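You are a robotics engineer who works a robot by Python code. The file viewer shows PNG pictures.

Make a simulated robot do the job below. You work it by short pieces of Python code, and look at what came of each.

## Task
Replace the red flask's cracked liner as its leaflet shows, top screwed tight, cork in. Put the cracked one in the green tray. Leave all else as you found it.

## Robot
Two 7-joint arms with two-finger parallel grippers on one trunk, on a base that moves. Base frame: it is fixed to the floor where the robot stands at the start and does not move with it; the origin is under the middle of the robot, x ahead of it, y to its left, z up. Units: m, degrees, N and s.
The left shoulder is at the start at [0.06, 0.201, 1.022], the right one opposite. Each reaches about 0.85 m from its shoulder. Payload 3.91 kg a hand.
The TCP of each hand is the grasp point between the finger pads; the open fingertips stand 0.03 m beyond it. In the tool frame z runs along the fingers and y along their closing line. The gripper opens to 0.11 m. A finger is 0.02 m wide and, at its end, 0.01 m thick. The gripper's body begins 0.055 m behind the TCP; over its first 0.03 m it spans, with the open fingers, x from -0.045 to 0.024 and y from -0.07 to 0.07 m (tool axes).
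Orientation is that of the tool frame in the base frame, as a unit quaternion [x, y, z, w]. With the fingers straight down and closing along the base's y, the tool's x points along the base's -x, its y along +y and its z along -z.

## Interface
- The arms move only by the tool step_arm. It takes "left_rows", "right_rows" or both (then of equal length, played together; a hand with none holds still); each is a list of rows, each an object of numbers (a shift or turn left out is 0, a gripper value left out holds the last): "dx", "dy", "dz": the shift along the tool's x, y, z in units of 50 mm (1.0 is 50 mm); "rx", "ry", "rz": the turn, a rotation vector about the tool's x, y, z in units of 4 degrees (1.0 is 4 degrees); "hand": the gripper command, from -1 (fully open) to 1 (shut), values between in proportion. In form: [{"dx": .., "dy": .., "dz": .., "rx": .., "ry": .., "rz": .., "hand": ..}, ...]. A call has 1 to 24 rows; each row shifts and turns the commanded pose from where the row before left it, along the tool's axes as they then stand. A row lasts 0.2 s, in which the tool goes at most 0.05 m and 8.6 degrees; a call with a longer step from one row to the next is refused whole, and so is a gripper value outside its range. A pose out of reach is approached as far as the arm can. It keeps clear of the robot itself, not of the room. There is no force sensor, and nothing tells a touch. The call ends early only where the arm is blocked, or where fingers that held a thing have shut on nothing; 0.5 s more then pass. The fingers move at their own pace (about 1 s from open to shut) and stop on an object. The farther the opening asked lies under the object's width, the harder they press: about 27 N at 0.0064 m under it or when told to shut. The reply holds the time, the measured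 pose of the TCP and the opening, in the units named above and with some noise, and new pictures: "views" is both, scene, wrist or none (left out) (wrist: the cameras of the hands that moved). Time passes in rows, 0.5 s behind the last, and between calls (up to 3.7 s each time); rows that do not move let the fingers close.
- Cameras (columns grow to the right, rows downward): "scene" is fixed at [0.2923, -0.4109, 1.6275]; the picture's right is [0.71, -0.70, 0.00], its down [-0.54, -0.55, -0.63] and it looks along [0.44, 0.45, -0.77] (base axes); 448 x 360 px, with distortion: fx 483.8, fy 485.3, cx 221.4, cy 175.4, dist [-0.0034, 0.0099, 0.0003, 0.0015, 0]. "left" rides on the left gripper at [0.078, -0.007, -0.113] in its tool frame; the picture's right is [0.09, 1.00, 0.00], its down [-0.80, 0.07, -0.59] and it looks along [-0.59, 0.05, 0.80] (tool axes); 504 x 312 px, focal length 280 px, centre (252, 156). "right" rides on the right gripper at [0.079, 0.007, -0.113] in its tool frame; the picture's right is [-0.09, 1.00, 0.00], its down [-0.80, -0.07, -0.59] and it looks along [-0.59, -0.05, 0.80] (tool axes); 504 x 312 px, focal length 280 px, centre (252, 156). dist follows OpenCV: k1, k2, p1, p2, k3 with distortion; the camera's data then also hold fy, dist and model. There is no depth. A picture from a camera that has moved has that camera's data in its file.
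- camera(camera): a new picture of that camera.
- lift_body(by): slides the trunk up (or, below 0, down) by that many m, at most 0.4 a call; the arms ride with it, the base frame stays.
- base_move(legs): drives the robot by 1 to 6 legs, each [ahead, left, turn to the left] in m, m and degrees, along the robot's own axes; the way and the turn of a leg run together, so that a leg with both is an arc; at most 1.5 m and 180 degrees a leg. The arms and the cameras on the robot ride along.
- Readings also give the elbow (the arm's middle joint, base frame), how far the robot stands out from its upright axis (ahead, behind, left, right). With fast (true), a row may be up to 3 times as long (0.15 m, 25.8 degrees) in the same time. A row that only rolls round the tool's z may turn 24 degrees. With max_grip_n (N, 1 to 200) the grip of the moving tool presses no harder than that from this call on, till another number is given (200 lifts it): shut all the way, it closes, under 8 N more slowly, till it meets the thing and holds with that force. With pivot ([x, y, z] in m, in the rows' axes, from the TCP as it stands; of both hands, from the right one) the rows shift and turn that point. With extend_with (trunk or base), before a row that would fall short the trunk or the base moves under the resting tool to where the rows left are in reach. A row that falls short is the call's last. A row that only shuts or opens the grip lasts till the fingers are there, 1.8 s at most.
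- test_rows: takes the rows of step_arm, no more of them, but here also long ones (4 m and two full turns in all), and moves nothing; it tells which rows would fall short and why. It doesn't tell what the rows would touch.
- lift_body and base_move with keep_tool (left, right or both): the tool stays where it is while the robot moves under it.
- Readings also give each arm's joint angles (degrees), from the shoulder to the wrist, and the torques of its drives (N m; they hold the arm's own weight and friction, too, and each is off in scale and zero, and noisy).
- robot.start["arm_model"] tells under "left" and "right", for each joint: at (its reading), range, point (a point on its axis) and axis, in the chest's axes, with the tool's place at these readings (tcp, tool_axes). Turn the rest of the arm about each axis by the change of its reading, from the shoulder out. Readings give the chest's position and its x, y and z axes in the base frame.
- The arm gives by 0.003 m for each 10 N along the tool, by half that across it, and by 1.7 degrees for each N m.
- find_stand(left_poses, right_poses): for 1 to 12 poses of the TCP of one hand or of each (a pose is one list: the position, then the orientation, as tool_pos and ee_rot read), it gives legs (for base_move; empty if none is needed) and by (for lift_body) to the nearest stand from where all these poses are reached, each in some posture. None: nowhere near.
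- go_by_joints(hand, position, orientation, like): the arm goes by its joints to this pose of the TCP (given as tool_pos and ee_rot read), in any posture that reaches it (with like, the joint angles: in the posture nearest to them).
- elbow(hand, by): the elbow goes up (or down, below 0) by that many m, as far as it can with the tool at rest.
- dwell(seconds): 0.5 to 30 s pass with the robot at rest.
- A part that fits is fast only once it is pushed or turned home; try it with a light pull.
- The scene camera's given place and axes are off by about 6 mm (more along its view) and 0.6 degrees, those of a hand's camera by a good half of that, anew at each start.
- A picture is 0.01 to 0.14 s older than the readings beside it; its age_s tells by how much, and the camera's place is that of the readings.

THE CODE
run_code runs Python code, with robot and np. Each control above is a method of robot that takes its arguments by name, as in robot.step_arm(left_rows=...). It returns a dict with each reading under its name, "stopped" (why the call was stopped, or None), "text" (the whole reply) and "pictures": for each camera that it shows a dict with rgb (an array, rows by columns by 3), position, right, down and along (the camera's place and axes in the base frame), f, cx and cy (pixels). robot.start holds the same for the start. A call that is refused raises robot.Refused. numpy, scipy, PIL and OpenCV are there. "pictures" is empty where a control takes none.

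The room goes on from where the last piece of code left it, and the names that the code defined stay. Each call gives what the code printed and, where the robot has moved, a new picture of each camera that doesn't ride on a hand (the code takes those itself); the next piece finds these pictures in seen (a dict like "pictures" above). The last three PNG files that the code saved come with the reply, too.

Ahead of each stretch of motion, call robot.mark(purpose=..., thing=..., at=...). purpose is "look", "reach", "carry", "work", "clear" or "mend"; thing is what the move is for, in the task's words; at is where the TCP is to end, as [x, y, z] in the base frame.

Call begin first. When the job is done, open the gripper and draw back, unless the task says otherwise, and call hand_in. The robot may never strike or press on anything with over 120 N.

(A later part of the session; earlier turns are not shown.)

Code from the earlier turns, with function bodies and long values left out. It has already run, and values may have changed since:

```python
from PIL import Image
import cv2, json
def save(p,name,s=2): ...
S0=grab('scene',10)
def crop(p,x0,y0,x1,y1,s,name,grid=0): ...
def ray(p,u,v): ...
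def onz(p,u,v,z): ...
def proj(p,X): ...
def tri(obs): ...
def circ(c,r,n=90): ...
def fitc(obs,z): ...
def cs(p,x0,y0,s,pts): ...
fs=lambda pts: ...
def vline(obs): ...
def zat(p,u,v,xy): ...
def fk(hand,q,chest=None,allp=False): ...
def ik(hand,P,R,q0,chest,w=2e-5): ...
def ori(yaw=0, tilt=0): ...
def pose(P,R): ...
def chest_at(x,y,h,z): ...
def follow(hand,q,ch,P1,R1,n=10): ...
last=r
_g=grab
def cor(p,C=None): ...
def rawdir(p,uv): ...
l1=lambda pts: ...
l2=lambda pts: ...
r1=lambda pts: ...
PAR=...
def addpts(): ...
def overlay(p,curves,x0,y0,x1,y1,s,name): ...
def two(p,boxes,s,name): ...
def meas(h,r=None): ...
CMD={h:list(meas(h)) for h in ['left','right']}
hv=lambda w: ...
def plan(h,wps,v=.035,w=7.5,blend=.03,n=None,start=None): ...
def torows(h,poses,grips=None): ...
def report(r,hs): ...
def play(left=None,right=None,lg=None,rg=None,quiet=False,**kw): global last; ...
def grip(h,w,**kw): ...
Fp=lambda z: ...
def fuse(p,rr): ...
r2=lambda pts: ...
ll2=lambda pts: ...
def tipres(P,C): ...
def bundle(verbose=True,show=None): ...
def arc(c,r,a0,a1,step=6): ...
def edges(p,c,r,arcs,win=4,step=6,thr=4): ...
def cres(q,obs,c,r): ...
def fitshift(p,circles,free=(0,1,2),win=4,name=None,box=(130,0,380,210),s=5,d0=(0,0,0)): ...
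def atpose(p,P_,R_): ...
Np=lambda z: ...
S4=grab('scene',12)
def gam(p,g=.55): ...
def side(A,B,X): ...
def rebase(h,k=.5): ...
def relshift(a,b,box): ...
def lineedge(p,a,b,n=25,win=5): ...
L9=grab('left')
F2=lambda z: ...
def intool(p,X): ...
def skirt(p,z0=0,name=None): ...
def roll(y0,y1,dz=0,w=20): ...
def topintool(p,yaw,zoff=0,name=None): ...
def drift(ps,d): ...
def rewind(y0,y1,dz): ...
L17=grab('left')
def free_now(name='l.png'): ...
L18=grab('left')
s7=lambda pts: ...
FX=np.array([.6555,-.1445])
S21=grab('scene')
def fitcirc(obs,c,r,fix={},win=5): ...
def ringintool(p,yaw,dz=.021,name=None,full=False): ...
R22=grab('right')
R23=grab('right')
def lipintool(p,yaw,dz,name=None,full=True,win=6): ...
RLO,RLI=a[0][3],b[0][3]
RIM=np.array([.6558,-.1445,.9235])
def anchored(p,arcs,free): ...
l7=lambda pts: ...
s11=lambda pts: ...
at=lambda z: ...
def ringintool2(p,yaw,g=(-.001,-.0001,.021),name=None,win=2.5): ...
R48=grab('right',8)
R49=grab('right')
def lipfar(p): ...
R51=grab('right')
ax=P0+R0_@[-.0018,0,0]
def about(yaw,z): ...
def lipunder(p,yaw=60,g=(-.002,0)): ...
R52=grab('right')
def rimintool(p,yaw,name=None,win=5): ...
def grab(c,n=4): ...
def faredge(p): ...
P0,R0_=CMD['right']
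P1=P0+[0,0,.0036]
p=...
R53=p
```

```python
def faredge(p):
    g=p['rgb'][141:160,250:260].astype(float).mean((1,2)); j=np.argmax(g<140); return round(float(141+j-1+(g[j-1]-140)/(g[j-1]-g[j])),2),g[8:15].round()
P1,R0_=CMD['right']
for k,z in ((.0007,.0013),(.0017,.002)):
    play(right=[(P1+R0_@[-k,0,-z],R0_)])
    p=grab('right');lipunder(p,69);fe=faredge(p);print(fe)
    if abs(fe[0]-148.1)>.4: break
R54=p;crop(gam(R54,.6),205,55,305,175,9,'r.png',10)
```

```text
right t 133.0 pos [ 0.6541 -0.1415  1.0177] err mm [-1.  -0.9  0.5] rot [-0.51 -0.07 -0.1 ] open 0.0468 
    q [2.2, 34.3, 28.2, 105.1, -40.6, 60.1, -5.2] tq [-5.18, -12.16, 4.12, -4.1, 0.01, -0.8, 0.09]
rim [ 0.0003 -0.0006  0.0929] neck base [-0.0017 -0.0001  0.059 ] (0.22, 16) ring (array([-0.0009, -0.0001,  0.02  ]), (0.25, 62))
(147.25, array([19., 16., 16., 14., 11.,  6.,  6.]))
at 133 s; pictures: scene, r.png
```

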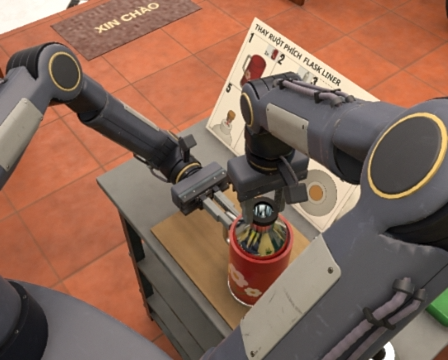

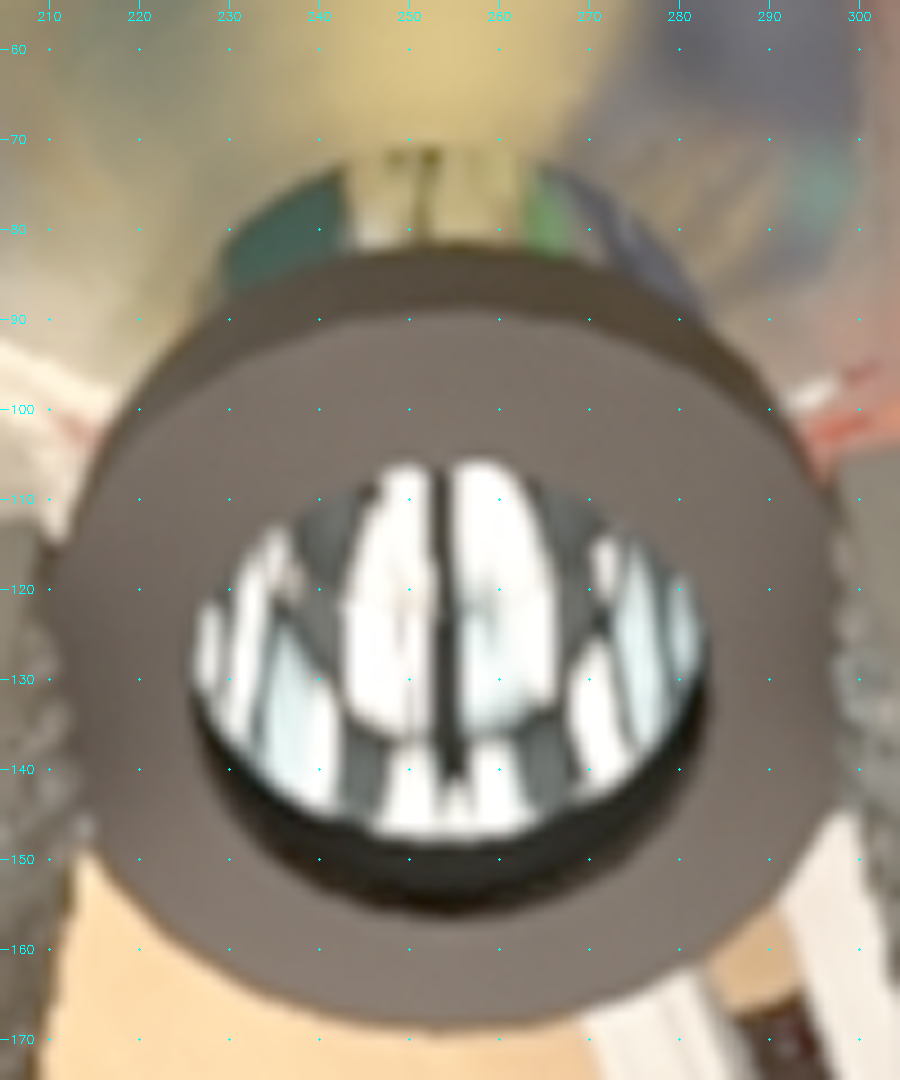

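```python
robot.mark(purpose='work',thing="black ring",at=[.654,-.144,1.01])
P1,R0_=CMD['right']
play(right=[(P1+R0_@[k,0,z],R0_) for k,z in ((.001,.0025),(.003,.005),(.005,.0075))])
R55=grab('right');lipunder(R55,69);print(faredge(R55));crop(gam(R55,.6),205,55,305,175,9,'r.png',10)
```

```text
right t 133.9 pos [ 0.6537 -0.1451  1.0122] err mm [0.4 0.2 2.5] rot [-0.12 -0.22 -0.03] open 0.0468 
    q [2.8, 34.3, 27.8, 106.4, -41.2, 58.3, -5.1] tq [-4.08, -11.14, 2.83, -3.68, 0.02, 0.19, 0.08]
rim [-0.0021 -0.0001  0.0862] neck base [-0.0029  0.0003  0.0523] (0.22, 16) ring (array([-0.0008, -0.    ,  0.0199]), (0.24, 71))
(155.0, array([215., 233., 244., 249., 251., 233., 140.]))
at 134 s; pictures: scene, r.png
```

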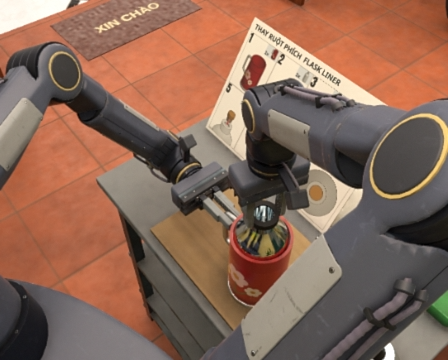

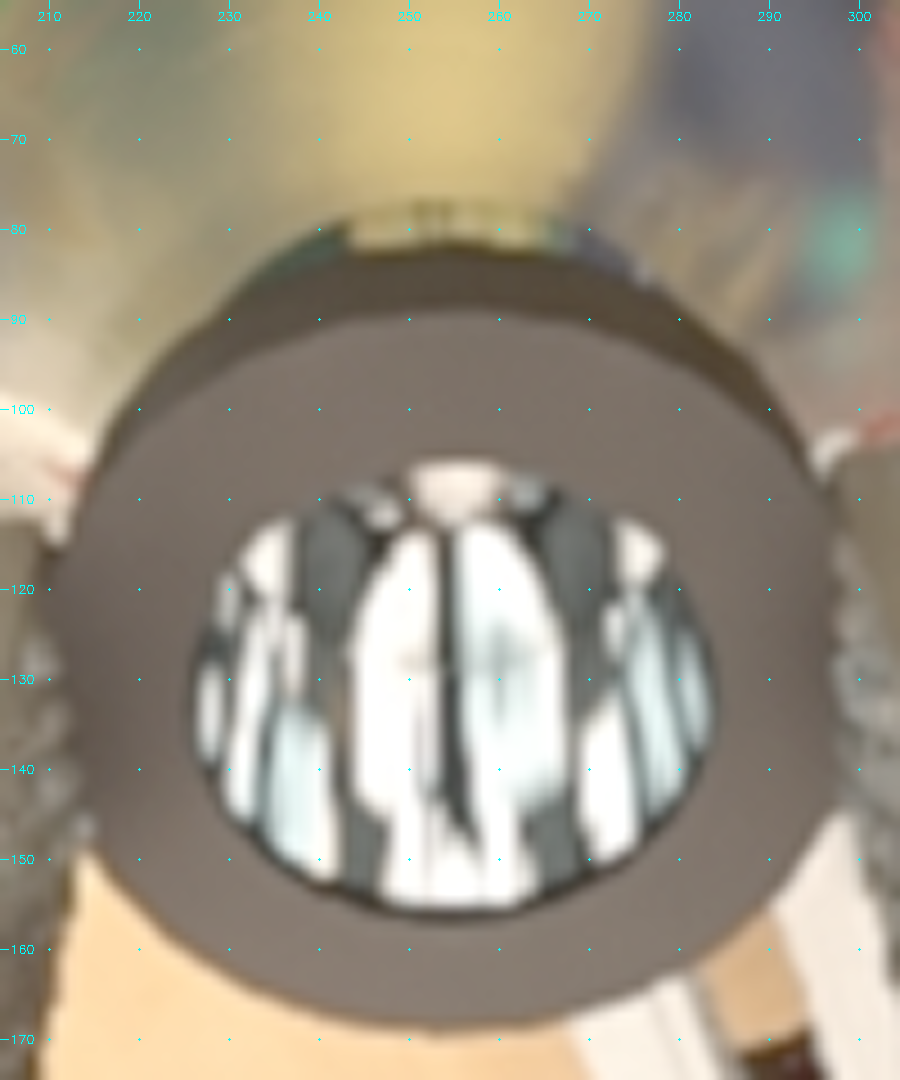

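```python
P1,R0_=CMD['right']
play(right=[(P1+R0_@[0,0,z],R0_) for z in (.002,.0035)])
R56=grab('right');L56=grab('left');lipunder(R56,69);print(faredge(R56))
play(right=[(P1+R0_@[0,0,z],R0_) for z in (0,-.003,-.0045)])
R57=grab('right');L57=grab('left');lipunder(R57,69);print(faredge(R57),relshift(L56,L57,(185,0,320,28)))
a=np.hstack([gam(x,.6)['rgb'][60:175,205:305] for x in (R23,R56,R57)]);Image.fromarray(cv2.resize(a,None,fx=5,fy=5,interpolation=cv2.INTER_CUBIC)).save('r.png')
```

```text
right t 134.4 pos [ 0.6538 -0.1448  1.012 ] err mm [0.5 0.5 5.8] rot [-0.19 -0.13 -0.03] open 0.0468 
    q [2.7, 34.5, 27.8, 106.2, -41.2, 58.4, -5.2] tq [-3.11, -7.1, 0.73, -1.62, -0.17, 0.09, 0.08]
rim [-0.0021 -0.0003  0.086 ] neck base [-0.0029  0.0002  0.0521] (0.33, 16) ring (array([-0.0008, -0.0001,  0.0198]), (0.22, 72))
(154.97, array([210., 230., 241., 246., 248., 229., 137.]))
right t 135.4 pos [ 0.6531 -0.1462  1.0141] err mm [-0.2 -0.9 -0.1] rot [-0.19 -0.13 -0.19] open 0.0468 
    q [2.9, 33.7, 27.9, 106.4, -40.7, 58.7, -5.6] tq [-4.42, -12.64, 3.85, -4.27, 0.01, 0.14, 0.09]
rim [-0.0041  0.0004  0.0893] neck base [-0.0033  0.0003  0.0554] (0.2, 16) ring (array([-0.0009,  0.    ,  0.02  ]), (0.25, 69))
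(141.32, array([233., 238., 242., 223., 134.,  39.,  15.])) (array([-0.56, -0.63], dtype=float32), 0.85)
at 135 s; pictures: scene, r.png
```

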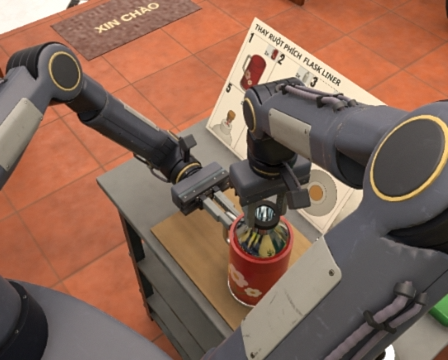

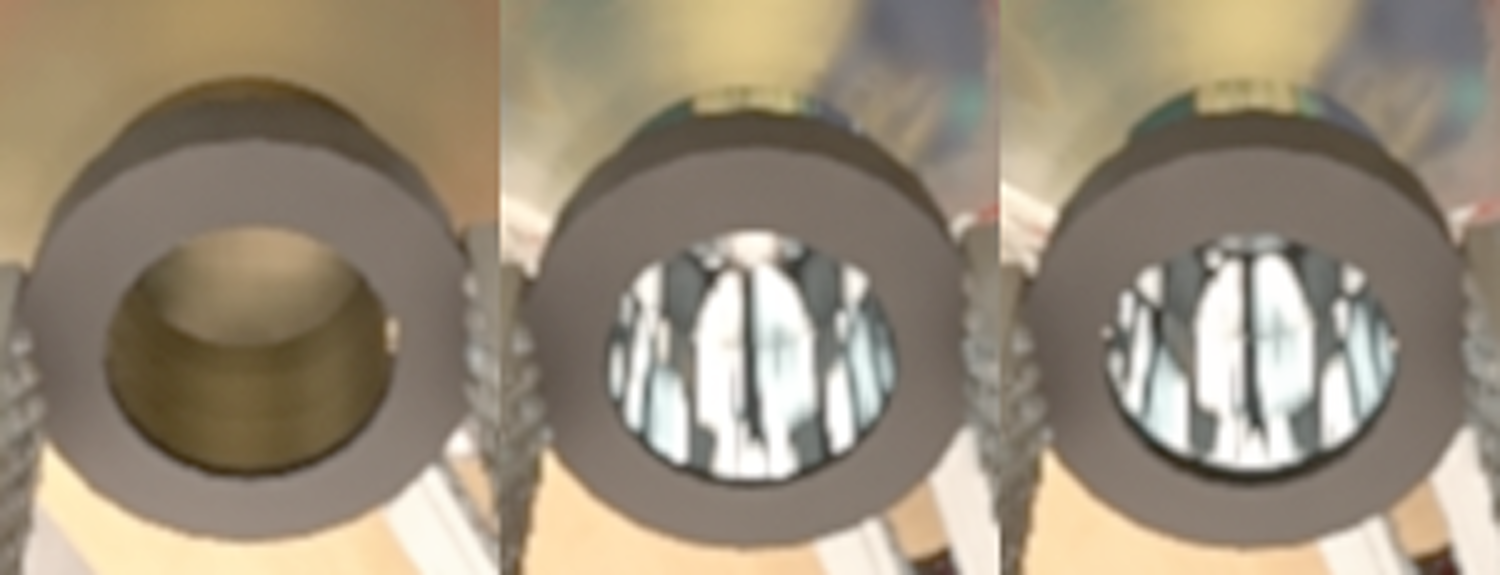

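```python
P1,R0_=CMD['right']
play(right=[(P1+R0_@[-.0005,0,z],R0_) for z in (.003,.0055,.0055)],rg={2:.068})
R58=grab('right');L58=grab('left');S58=grab('scene');lipunder(R58,69);print(ringintool(R58,69,dz=.018,full=True,name='r.png'),faredge(R58))
print('ref',ringintool(R22,60,full=True),rimintool(R22,60))
for s in (S21,S58): print(fitshift(s,[(F2(.9885),.025,[(150,290)])],free=(0,1),win=2.5),fitshift(s,[(RIM,.049,[(120,310)]),(RIM,.0545,[(110,310)])],free=(0,1),win=2))
a=np.vstack([x['rgb'][0:45,160:350] for x in (L18,L58)]);Image.fromarray(cv2.resize(a,None,fx=6,fy=6,interpolation=cv2.INTER_CUBIC)).save('l.png')
```

```text
right t 136.5 pos [ 0.6547 -0.1457  1.0069] err mm [ 1.2 -0.9 -1.8] rot [-0.19 -0.13 -0.19] open 0.0678 
    q [2.8, 34.6, 27.4, 106.4, -41.4, 58.0, -5.2] tq [-4.72, -12.84, 3.81, -3.69, -0.02, -0.07, 0.13]
rim [-0.0034  0.0009  0.083 ] neck base [-0.0036  0.0011  0.0491] (0.2, 16) ring (array([-0.0018,  0.0006,  0.0271]), (0.42, 24))
(array([-0.0026,  0.0005,  0.0188]), (0.32, 115)) (144.09, array([149., 160., 182., 205., 226., 237., 243.]))
ref (array([-0.0013,  0.0004,  0.0194]), (0.04, 120)) (array([-0.0023,  0.0006,  0.0841]), (0.01, 34))
(array([-0.0002, -0.0012,  0.    ]), 0.16, 22) (array([-0.0002,  0.0002,  0.    ]), 0.04, 40)
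(array([-0.0002, -0.0005,  0.    ]), 0.26, 20) (array([-0.0006,  0.0009,  0.    ]), 0.05, 47)
at 137 s; pictures: scene, r.png, l.png
```

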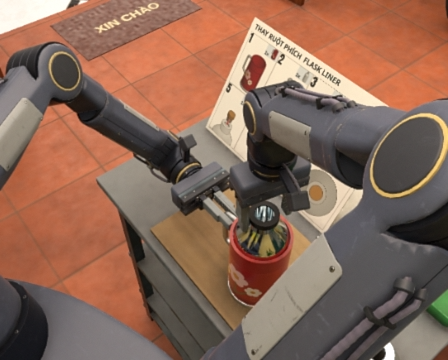

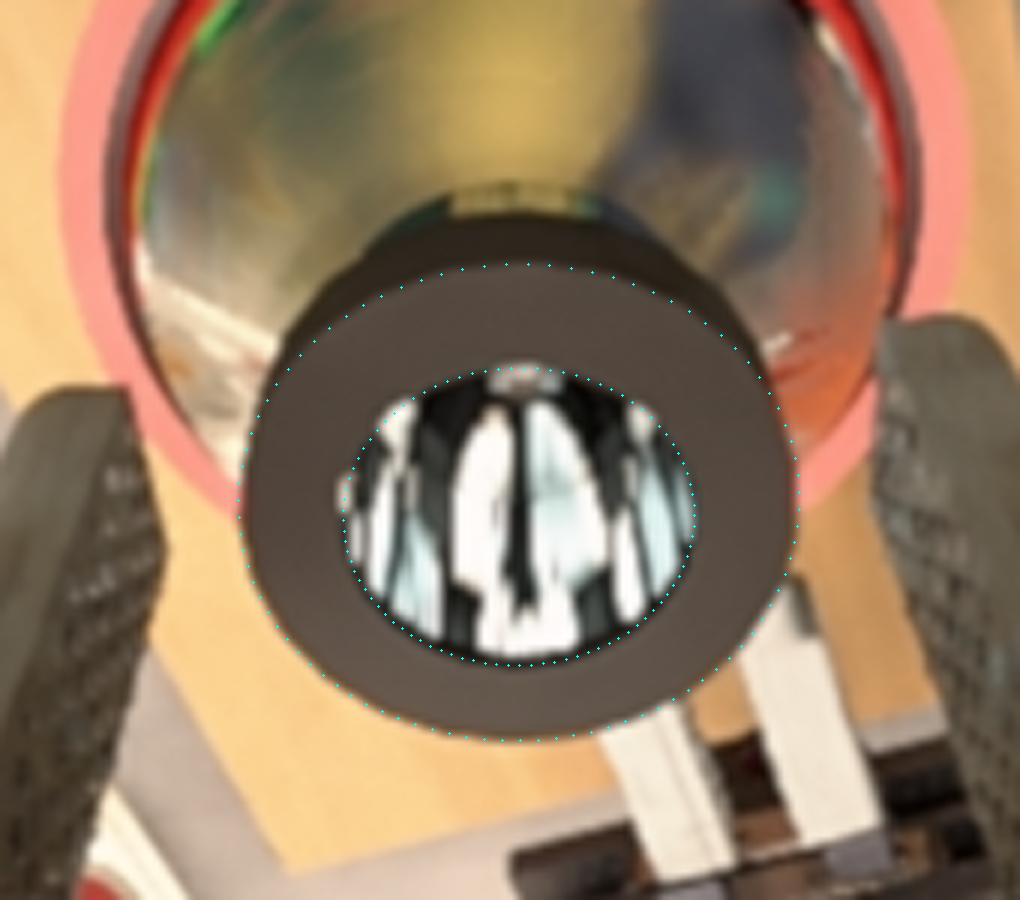

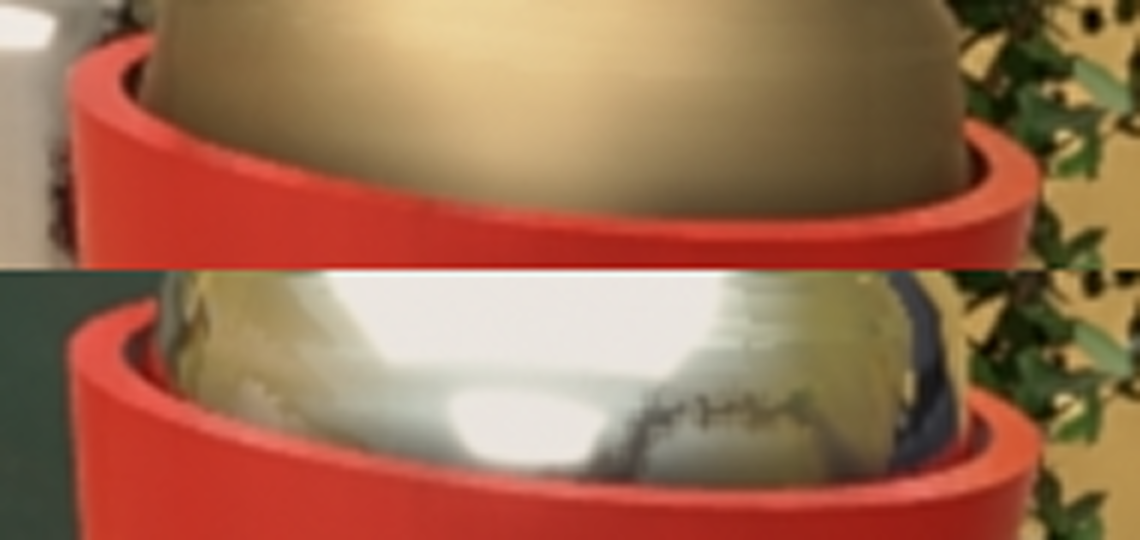

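```python
rebase('right')
robot.mark(purpose='reach',thing="flask's top",at=[.6745,-.389,.83])
P0=CMD['right'][0]; TP=np.array([.6743,-.389])
pR=plan('right',[([*P0[:2],1.06],ori(76)),([.672,-.36,1.02],ori(125)),([*TP,.875],ori(165))],blend=.05,v=.04,w=8.3)
print(len(pR),robot.test_rows(right_rows=torows('right',pR))['text'])
play(right=pR,rg={5:.082})
R59=grab('right');t=topintool(R59,165,zoff=.046,name='r.png');print(t)
```

```text
14 every row is in reach
right t 139.7 pos [ 0.6748 -0.3894  0.8745] err mm [ 0.5 -0.4 -0.5] rot [-0.13 -0.1   0.41] open 0.0816 
    q [47.6, 38.6, 28.8, 113.2, -62.7, 40.9, -123.7] tq [-4.45, -14.44, 3.46, -1.48, -0.09, -0.06, 0.14]
(array([-0.0027,  0.0024,  0.0532]), (0.35, 106))
at 140 s; pictures: scene, r.png
```

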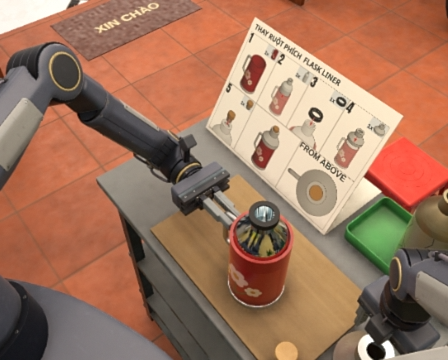

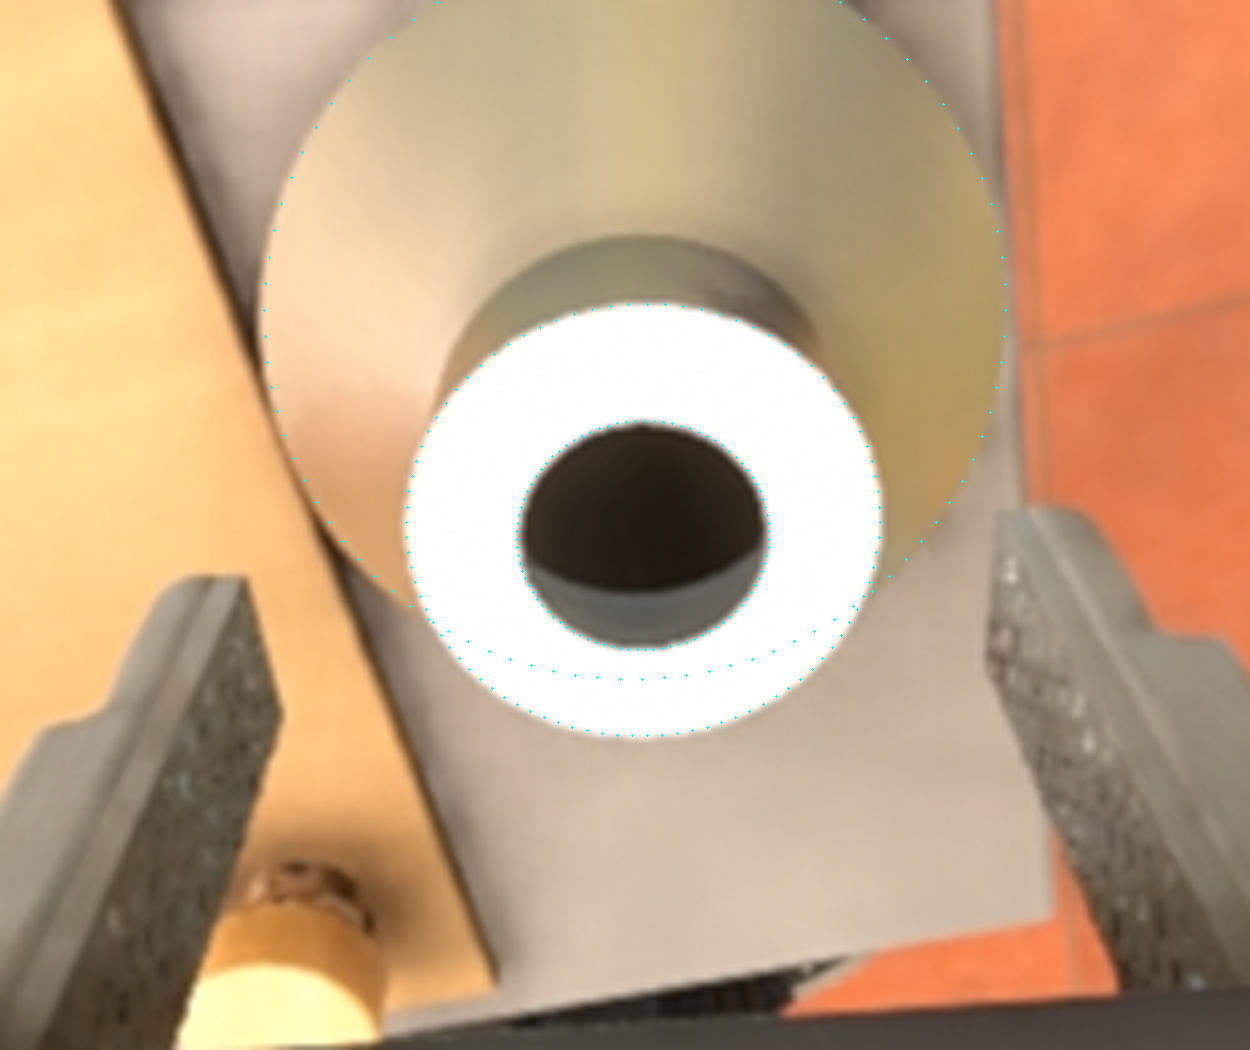

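```python
P0,R0_=CMD['right']; G=P0+R0_@(t[0]-[-.0005,-.0002,.0088])
play(right=plan('right',[(G,None)],v=.022),rg={2:.074})
t=topintool(grab('right'),165);print(t)
e=t[0]-[-.0005,-.0002,.0088]; assert np.linalg.norm(e)<.005
P0,R0_=CMD['right'];P1=P0+R0_@e
play(right=[(P1,R0_),(P1,R0_)],rg={1:0})
print(topintool(grab('right'),165)); assert .056<last['right_opening']<.061
rebase('right')
robot.mark(purpose='carry',thing="flask's top",at=[.6555,-.1445,1.011])
pR=plan('right',[([.672,-.37,1.11],ori(195)),([*FX,1.115],ori(226)),([*FX,1.036],ori(230))],blend=.04,v=.04,w=8)
print(len(pR),robot.test_rows(right_rows=torows('right',pR))['text']);print(np.array([p[0] for p in pR[-8:]]))
play(right=pR)
R60=grab('right');L60=grab('left');S60=grab('scene',6);print(topintool(R60,230,name='r.png'));crop(L60,150,0,360,70,6,'l.png',10);crop(S60,215,170,310,280,9,'s.png',10)
```

```text
right t 141.1 pos [ 0.6731 -0.3923  0.8314] err mm [ 1.6 -1.4  0.8] rot [ 0.31 -0.27  0.3 ] open 0.0737 
    q [47.5, 44.6, 24.9, 112.3, -70.3, 36.4, -118.8] tq [-4.2, -14.94, 3.46, -1.08, 0.0, -0.02, 0.11]
(array([-0.0003, -0.0016,  0.0095]), (0.22, 103))
right t 142.5 pos [ 0.6712 -0.3911  0.8298] err mm [-0.9 -1.5 -0.1] rot [ 0.23 -0.03  0.18] open 0.0589 
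    q [47.2, 44.9, 24.8, 112.1, -70.4, 36.5, -118.5] tq [-4.17, -13.66, 3.87, -1.29, -0.02, -0.19, 0.08]
(array([-0.0001, -0.0002,  0.0082]), (0.24, 105))
17 every row is in reach
[[ 0.6666 -0.2968  1.1116]
 [ 0.6638 -0.2582  1.1125]
 [ 0.661  -0.2195  1.1133]
 [ 0.6582 -0.181   1.1141]
 [ 0.6561 -0.1533  1.1038]
 [ 0.6555 -0.1445  1.0744]
 [ 0.6555 -0.1445  1.0488]
 [ 0.6555 -0.1445  1.036 ]]
right t 146.4 pos [ 0.6539 -0.1429  1.0379] err mm [-1.6  1.6  1.9] rot [-0.26  0.01  0.05] open 0.0589 
    q [19.0, 40.5, 54.2, 104.4, -52.4, 72.7, -157.5] tq [-4.47, -13.48, 5.02, -3.53, -0.04, -0.12, 0.14]
(array([ 0.    , -0.0002,  0.0082]), (0.25, 111))
at 146 s; pictures: scene, r.png, l.png, s.png
```

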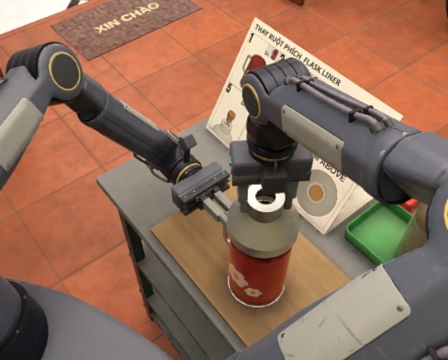

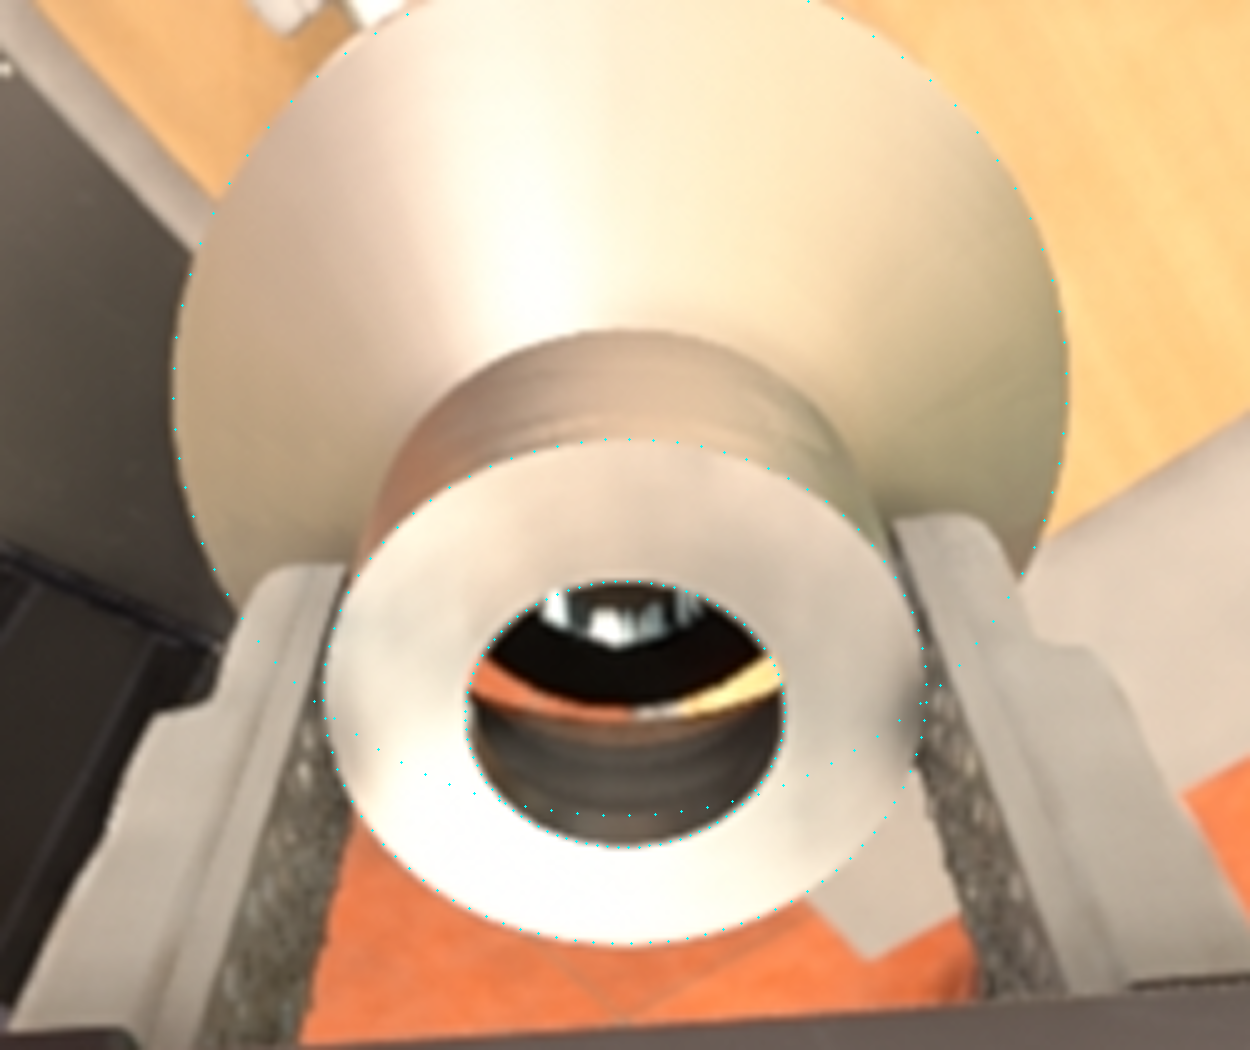

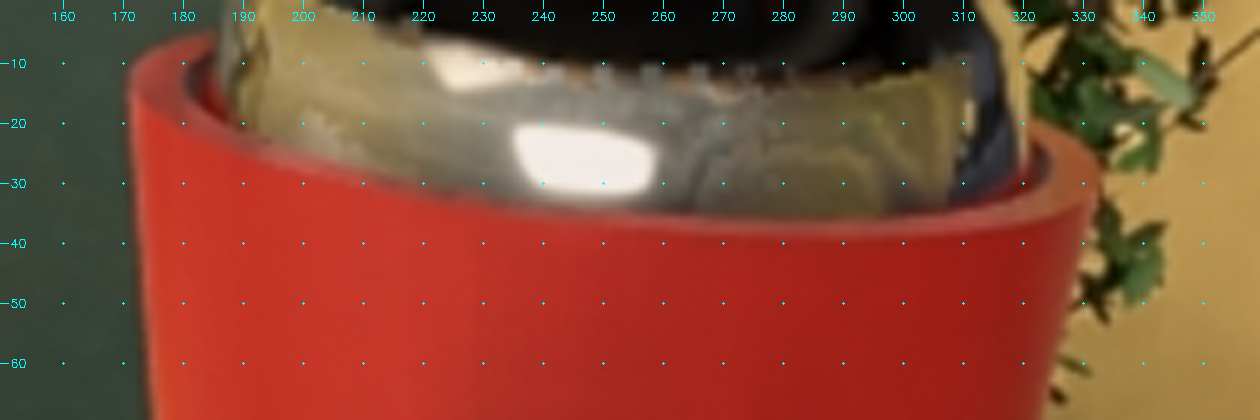

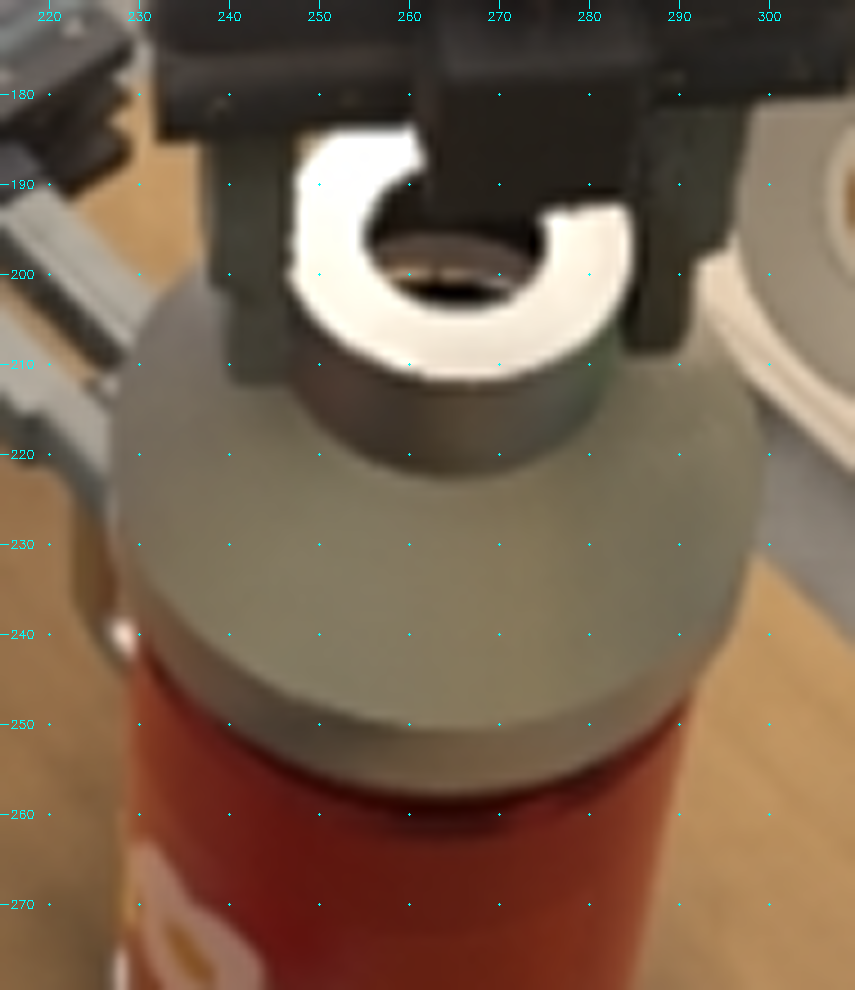

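```python
def ringfar(p,yaw,z):
    P_,R_=p['tp']; c=P_+R_@[0,0,z]
    d=fitshift(p,[(c,.025,[(yaw-36,yaw+36)])],free=(0,1),win=2.2);return intool(p,c+d[0]),d[1:]
for z in (.047,.049): print(ringfar(R60,230,z))
def topscene(s,dz,name=None):
    return fitshift(s,[(F2(PAR['zneck']+dz),.03,[(140,290)]),(F2(PAR['zsh']+dz),.06,[(115,135),(295,325)]),(F2(PAR['zsk']+dz),.06,[(160,270)])],free=(0,1),win=2.5,name=name,box=(215,170,310,280),s=9)
print('now',topscene(S60,.0335),'screwed on, held',topscene(S4,0))
a=topscene(S60,.0335)[0]
P0,R0_=CMD['right']; print(R0_@ringfar(R60,230,.048)[0])
```

```text
(array([0.0013, 0.0002, 0.047 ]), (0.02, 13))
(array([0.    , 0.0002, 0.049 ]), (0.04, 13))
now (array([0.0021, 0.0031, 0.    ]), 0.02, 53) screwed on, held (array([0.    , 0.0007, 0.    ]), 0.2, 28)
[ 0.0006  0.0004 -0.048 ]
at 146 s; pictures: none, as the robot has not moved
```

```python
P0,R0_=CMD['right']
play(right=plan('right',[(P0+[-.0004,-.0005,-.0165],None)],v=.008))
R61=grab('right');L61=grab('left');S61=grab('scene',6)
def skirt3(p,z0,name=None):
    return fitshift(p,[(F2(PAR['zsk']),.06,[(5,163)])],free=(0,2),win=6,name=name,d0=(-.002,0,z0),box=(150,0,360,70),s=6)
s=skirt3(L61,.015,'l.png');print('skirt',s,'threaded ref',skirt3(L17,.005),skirt3(L9,-.002))
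dz=s[0][2]+.0022
print('scene',topscene(S61,dz,'s.png'),'ring',ringfar(R61,230,.0082+.0067+dz));crop(gam(R61,.6),205,90,305,190,8,'r.png')
```

```text
right t 147.6 pos [ 0.6563 -0.1437  1.0214] err mm [1.2 1.3 1.9] rot [-0.26  0.01  0.05] open 0.0589 
    q [19.0, 42.0, 52.6, 105.4, -54.3, 70.6, -156.5] tq [-4.96, -13.68, 5.21, -3.73, 0.05, 0.07, 0.05]
skirt (array([-0.0021,  0.    ,  0.0136]), 0.49, 25) threaded ref (array([-0.0015,  0.    ,  0.005 ]), 0.1, 26) (array([-0.0017,  0.    , -0.0023]), 0.05, 26)
scene (array([0.0013, 0.0001, 0.    ]), 0.36, 51) ring (array([-0.001 ,  0.0027,  0.0307]), (0.36, 5))
at 148 s; pictures: scene, l.png, s.png, r.png
```

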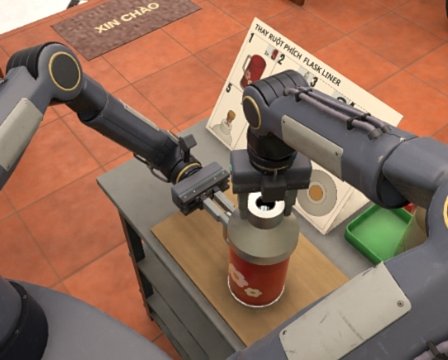

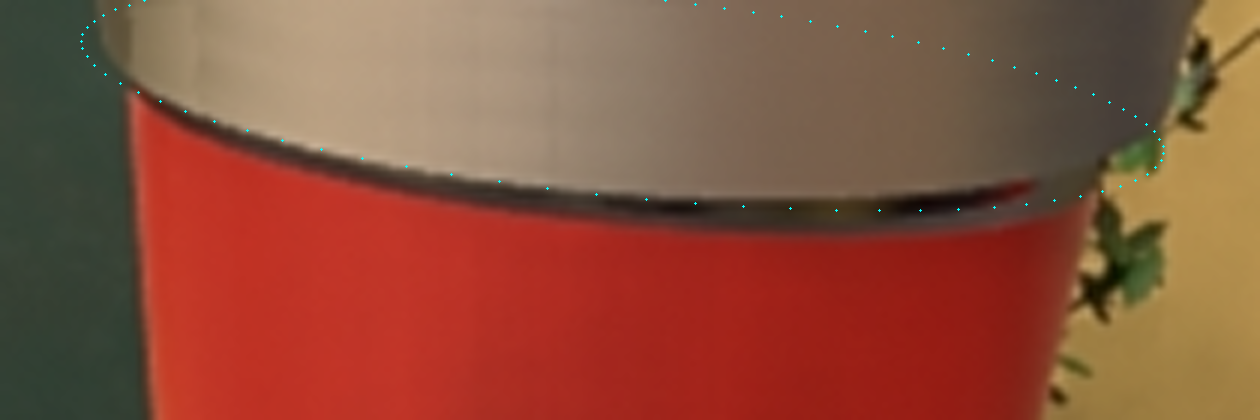

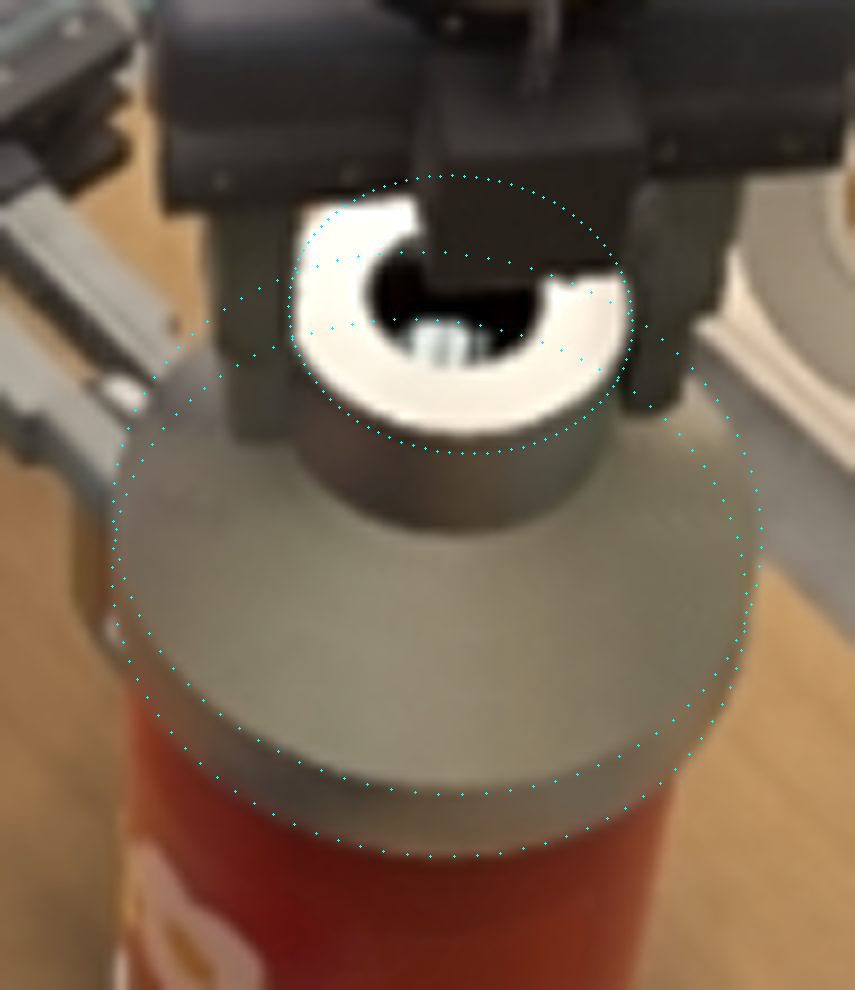

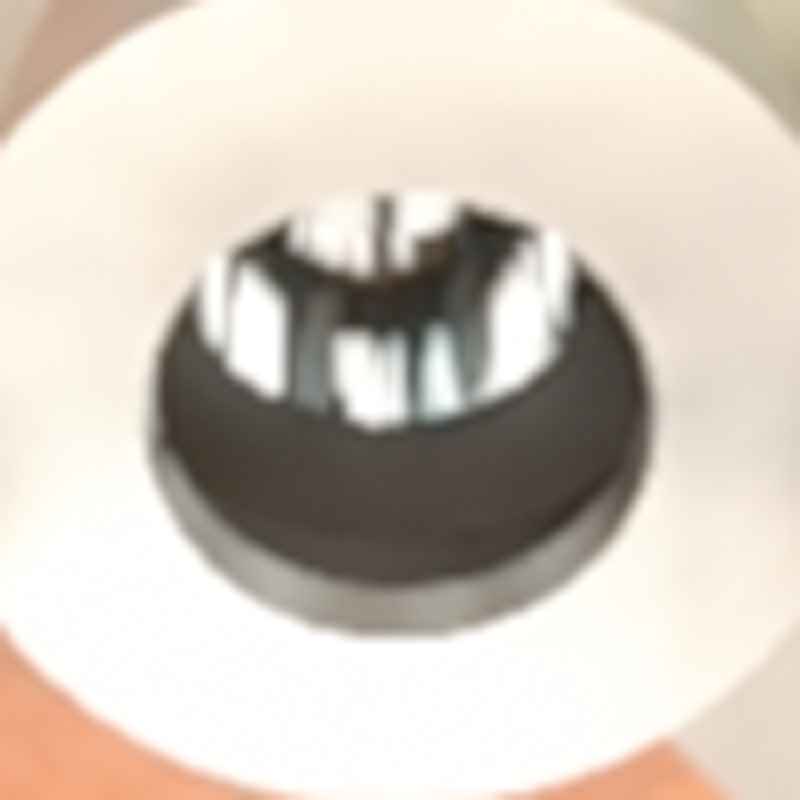

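```python
def silh(p,segs):
    q=cor(p); az=[]
    for a,b in segs:
        E=lineedge(p,a,b,n=8,win=3); d=np.array([ray(q,*u) for u in E]); az.append(np.median(np.arctan2(d[:,1],d[:,0])))
    return np.mean(az),abs(az[0]-az[1])/2,q['position'][:2]
m,h,o=silh(L61,[((172.3,25),(175,60)),((331.5,42),(326,65))]); D=.0545/np.sin(h); cs_=o+D*np.array([np.cos(m),np.sin(m)]);print('shell',cs_,D)
m2,h2,o=silh(L61,[((165.6,0.5),(166.3,6)),((348,3),(344.5,16))]);print('skirt',[o+r_/np.sin(h2)*np.array([np.cos(m2),np.sin(m2)]) for r_ in (.0595,.06)],'lateral',(m2-m)*D)
for dz in (.017,.018,.019,.02): print(dz,fitshift(S61,[(F2(PAR['zneck']+dz),.03,[(140,290)]),(F2(PAR['zneck0']+dz),.03,[(160,270)])],free=(0,1),win=2.5,d0=(.001,.001,0)))
print('ref S0',fitshift(S0,[(F2(PAR['zneck']),.03,[(140,290)]),(F2(PAR['zneck0']),.03,[(160,270)])],free=(0,1),win=2.5))
print('flask shift in scene px since start',relshift(S0,S61,(228,266,262,298)))
print(fitshift(L61,[(F2(PAR['zsk']),.06,[(30,140)])],free=(2,),win=1.5,d0=(-.002,0,.0148)))
P_,R_=R61['tp']
for z in (.034,.036):
    c=P_+R_@[0,0,z]; d=fitshift(R61,[(c,RLI,[(230-70,230+70)])],free=(0,1),win=3);print('liner hole',intool(R61,c+d[0]),'world',d)
```

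```text
shell [ 0.6541 -0.1413] 0.2094220117010651
skirt [array([ 0.6524, -0.147 ]), array([ 0.6522, -0.1488])] lateral -0.0009631424668394728
0.017 (array([0.0026, 0.0023, 0.    ]), 0.55, 45)
0.018 (array([0.002 , 0.0019, 0.    ]), 0.5, 45)
0.019 (array([0.0016, 0.0016, 0.    ]), 0.47, 45)
0.02 (array([0.0009, 0.0011, 0.    ]), 0.48, 45)
ref S0 (array([-0.0015,  0.0006,  0.    ]), 0.02, 45)
flask shift in scene px since start (array([ 0.72, -0.28], dtype=float32), 0.84)
(array([-0.002 ,  0.    ,  0.0142]), 0.76, 14)
liner hole [-0.0001 -0.0008  0.034 ] world (array([-0.0007,  0.0004,  0.    ]), 0.18, 21)
liner hole [-0.0015 -0.0009  0.036 ] world (array([-0.0017, -0.0005,  0.    ]), 0.22, 22)
at 148 s; pictures: none, as the robot has not moved
```

```python
P0,R0_=CMD['right']
play(right=[(P0-[0,0,z],R0_) for z in (.0025,.005,.008)])
R62=grab('right');L62=grab('left');print(skirt3(L62,.008,'l.png'),topintool(R62,230));crop(gam(R62,.6),205,90,305,190,8,'r.png')
```

```text
right t 149.0 pos [ 0.6547 -0.143   1.0118] err mm [-0.4  2.   0.3] rot [ 0.05 -0.1   0.05] open 0.059 
    q [19.0, 43.0, 51.8, 105.8, -55.3, 69.4, -156.1] tq [-4.59, -14.04, 5.09, -3.36, -0.12, 0.27, 0.11]
(array([-0.002 ,  0.    ,  0.0055]), 0.48, 26) (array([ 0.0012, -0.0001,  0.0067]), (0.42, 96))
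at 149 s; pictures: scene, l.png, r.png
```

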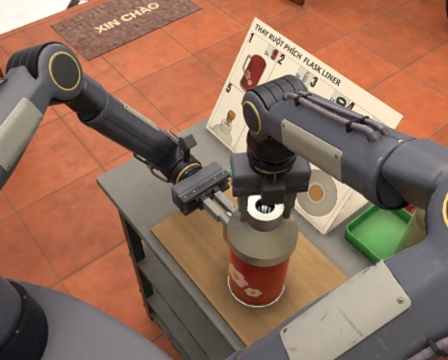

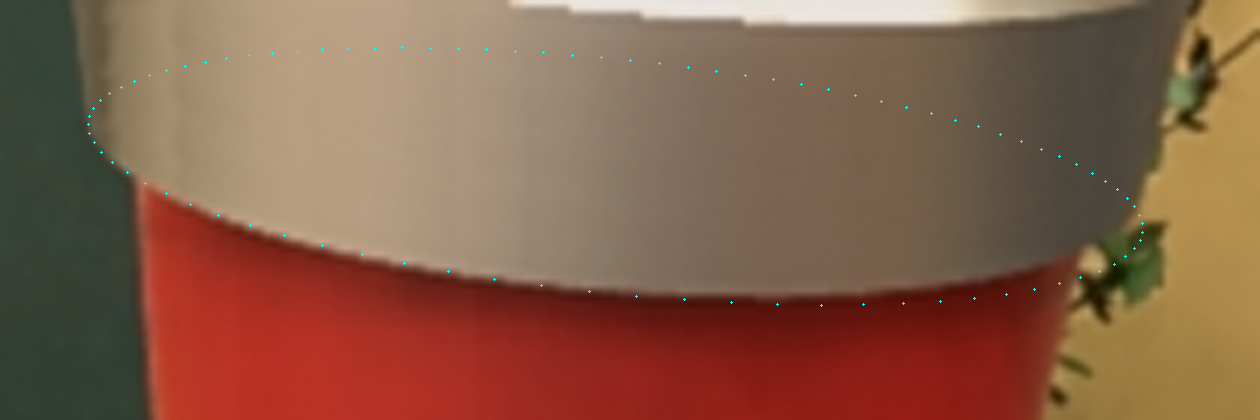

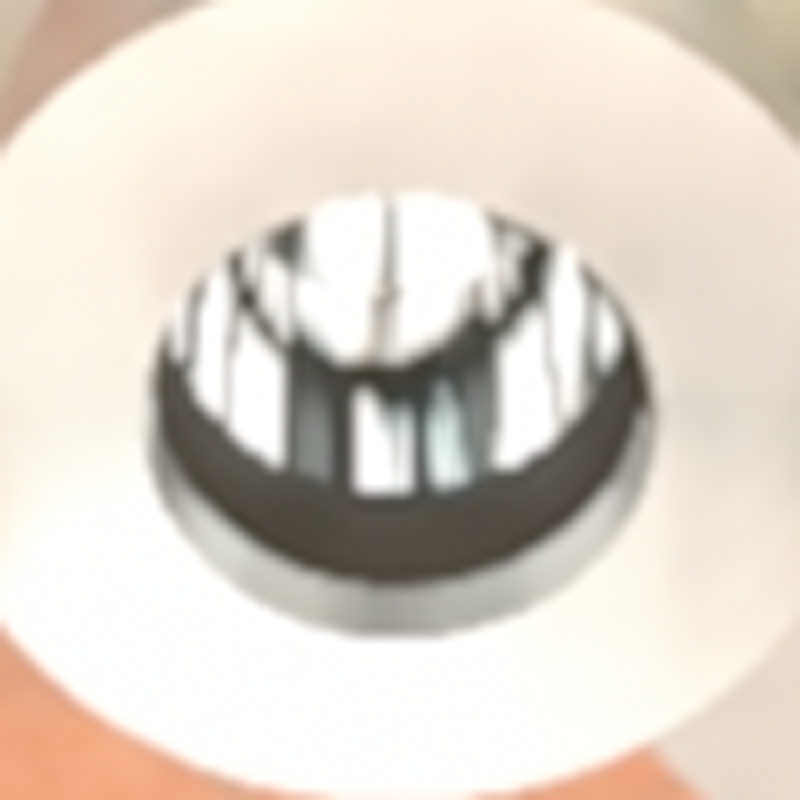

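```python
robot.mark(purpose='work',thing="flask's top",at=[.6555,-.1445,1.004])
P0,R0_=CMD['right']
play(right=[(P0-[0,0,z],R0_) for z in (.002,.0035)])
L63=grab('left');print(skirt(L63,z0=.005))
play(right=roll(230,150,dz=-.0007,w=14)); TIN=80
R64=grab('right');L64=grab('left');print(skirt(L64,z0=.004,name='l.png'),topintool(R64,150),last['left_joint torques']);crop(gam(R64,.6),205,90,305,190,8,'r.png')
```

```text
right t 149.7 pos [ 0.6546 -0.1432  1.0111] err mm [-0.5  1.8  3.1] rot [ 0.15 -0.31  0.16] open 0.0589 
    q [19.1, 43.0, 51.8, 106.0, -55.5, 69.0, -155.9] tq [-4.08, -11.93, 3.22, -3.13, -0.49, 0.32, 0.14]
(array([-0.0015,  0.    ,  0.0052]), 0.39, 32)
right t 151.8 pos [ 0.6544 -0.143   1.0096] err mm [-0.7  2.   2.3] rot [-0.2  -0.3   0.09] open 0.0591 
    q [9.4, 37.3, 37.2, 106.1, -47.0, 62.0, -82.0] tq [-3.53, -12.5, 1.93, -3.76, -0.68, 0.19, 0.21]
(array([-0.0011,  0.    ,  0.0049]), 0.19, 34) (array([ 0.    , -0.0002,  0.0081]), (0.23, 109)) [-4.68, -15.51, 3.07, -1.47, 0.0, 1.08, -0.09]
at 152 s; pictures: scene, l.png, r.png
```

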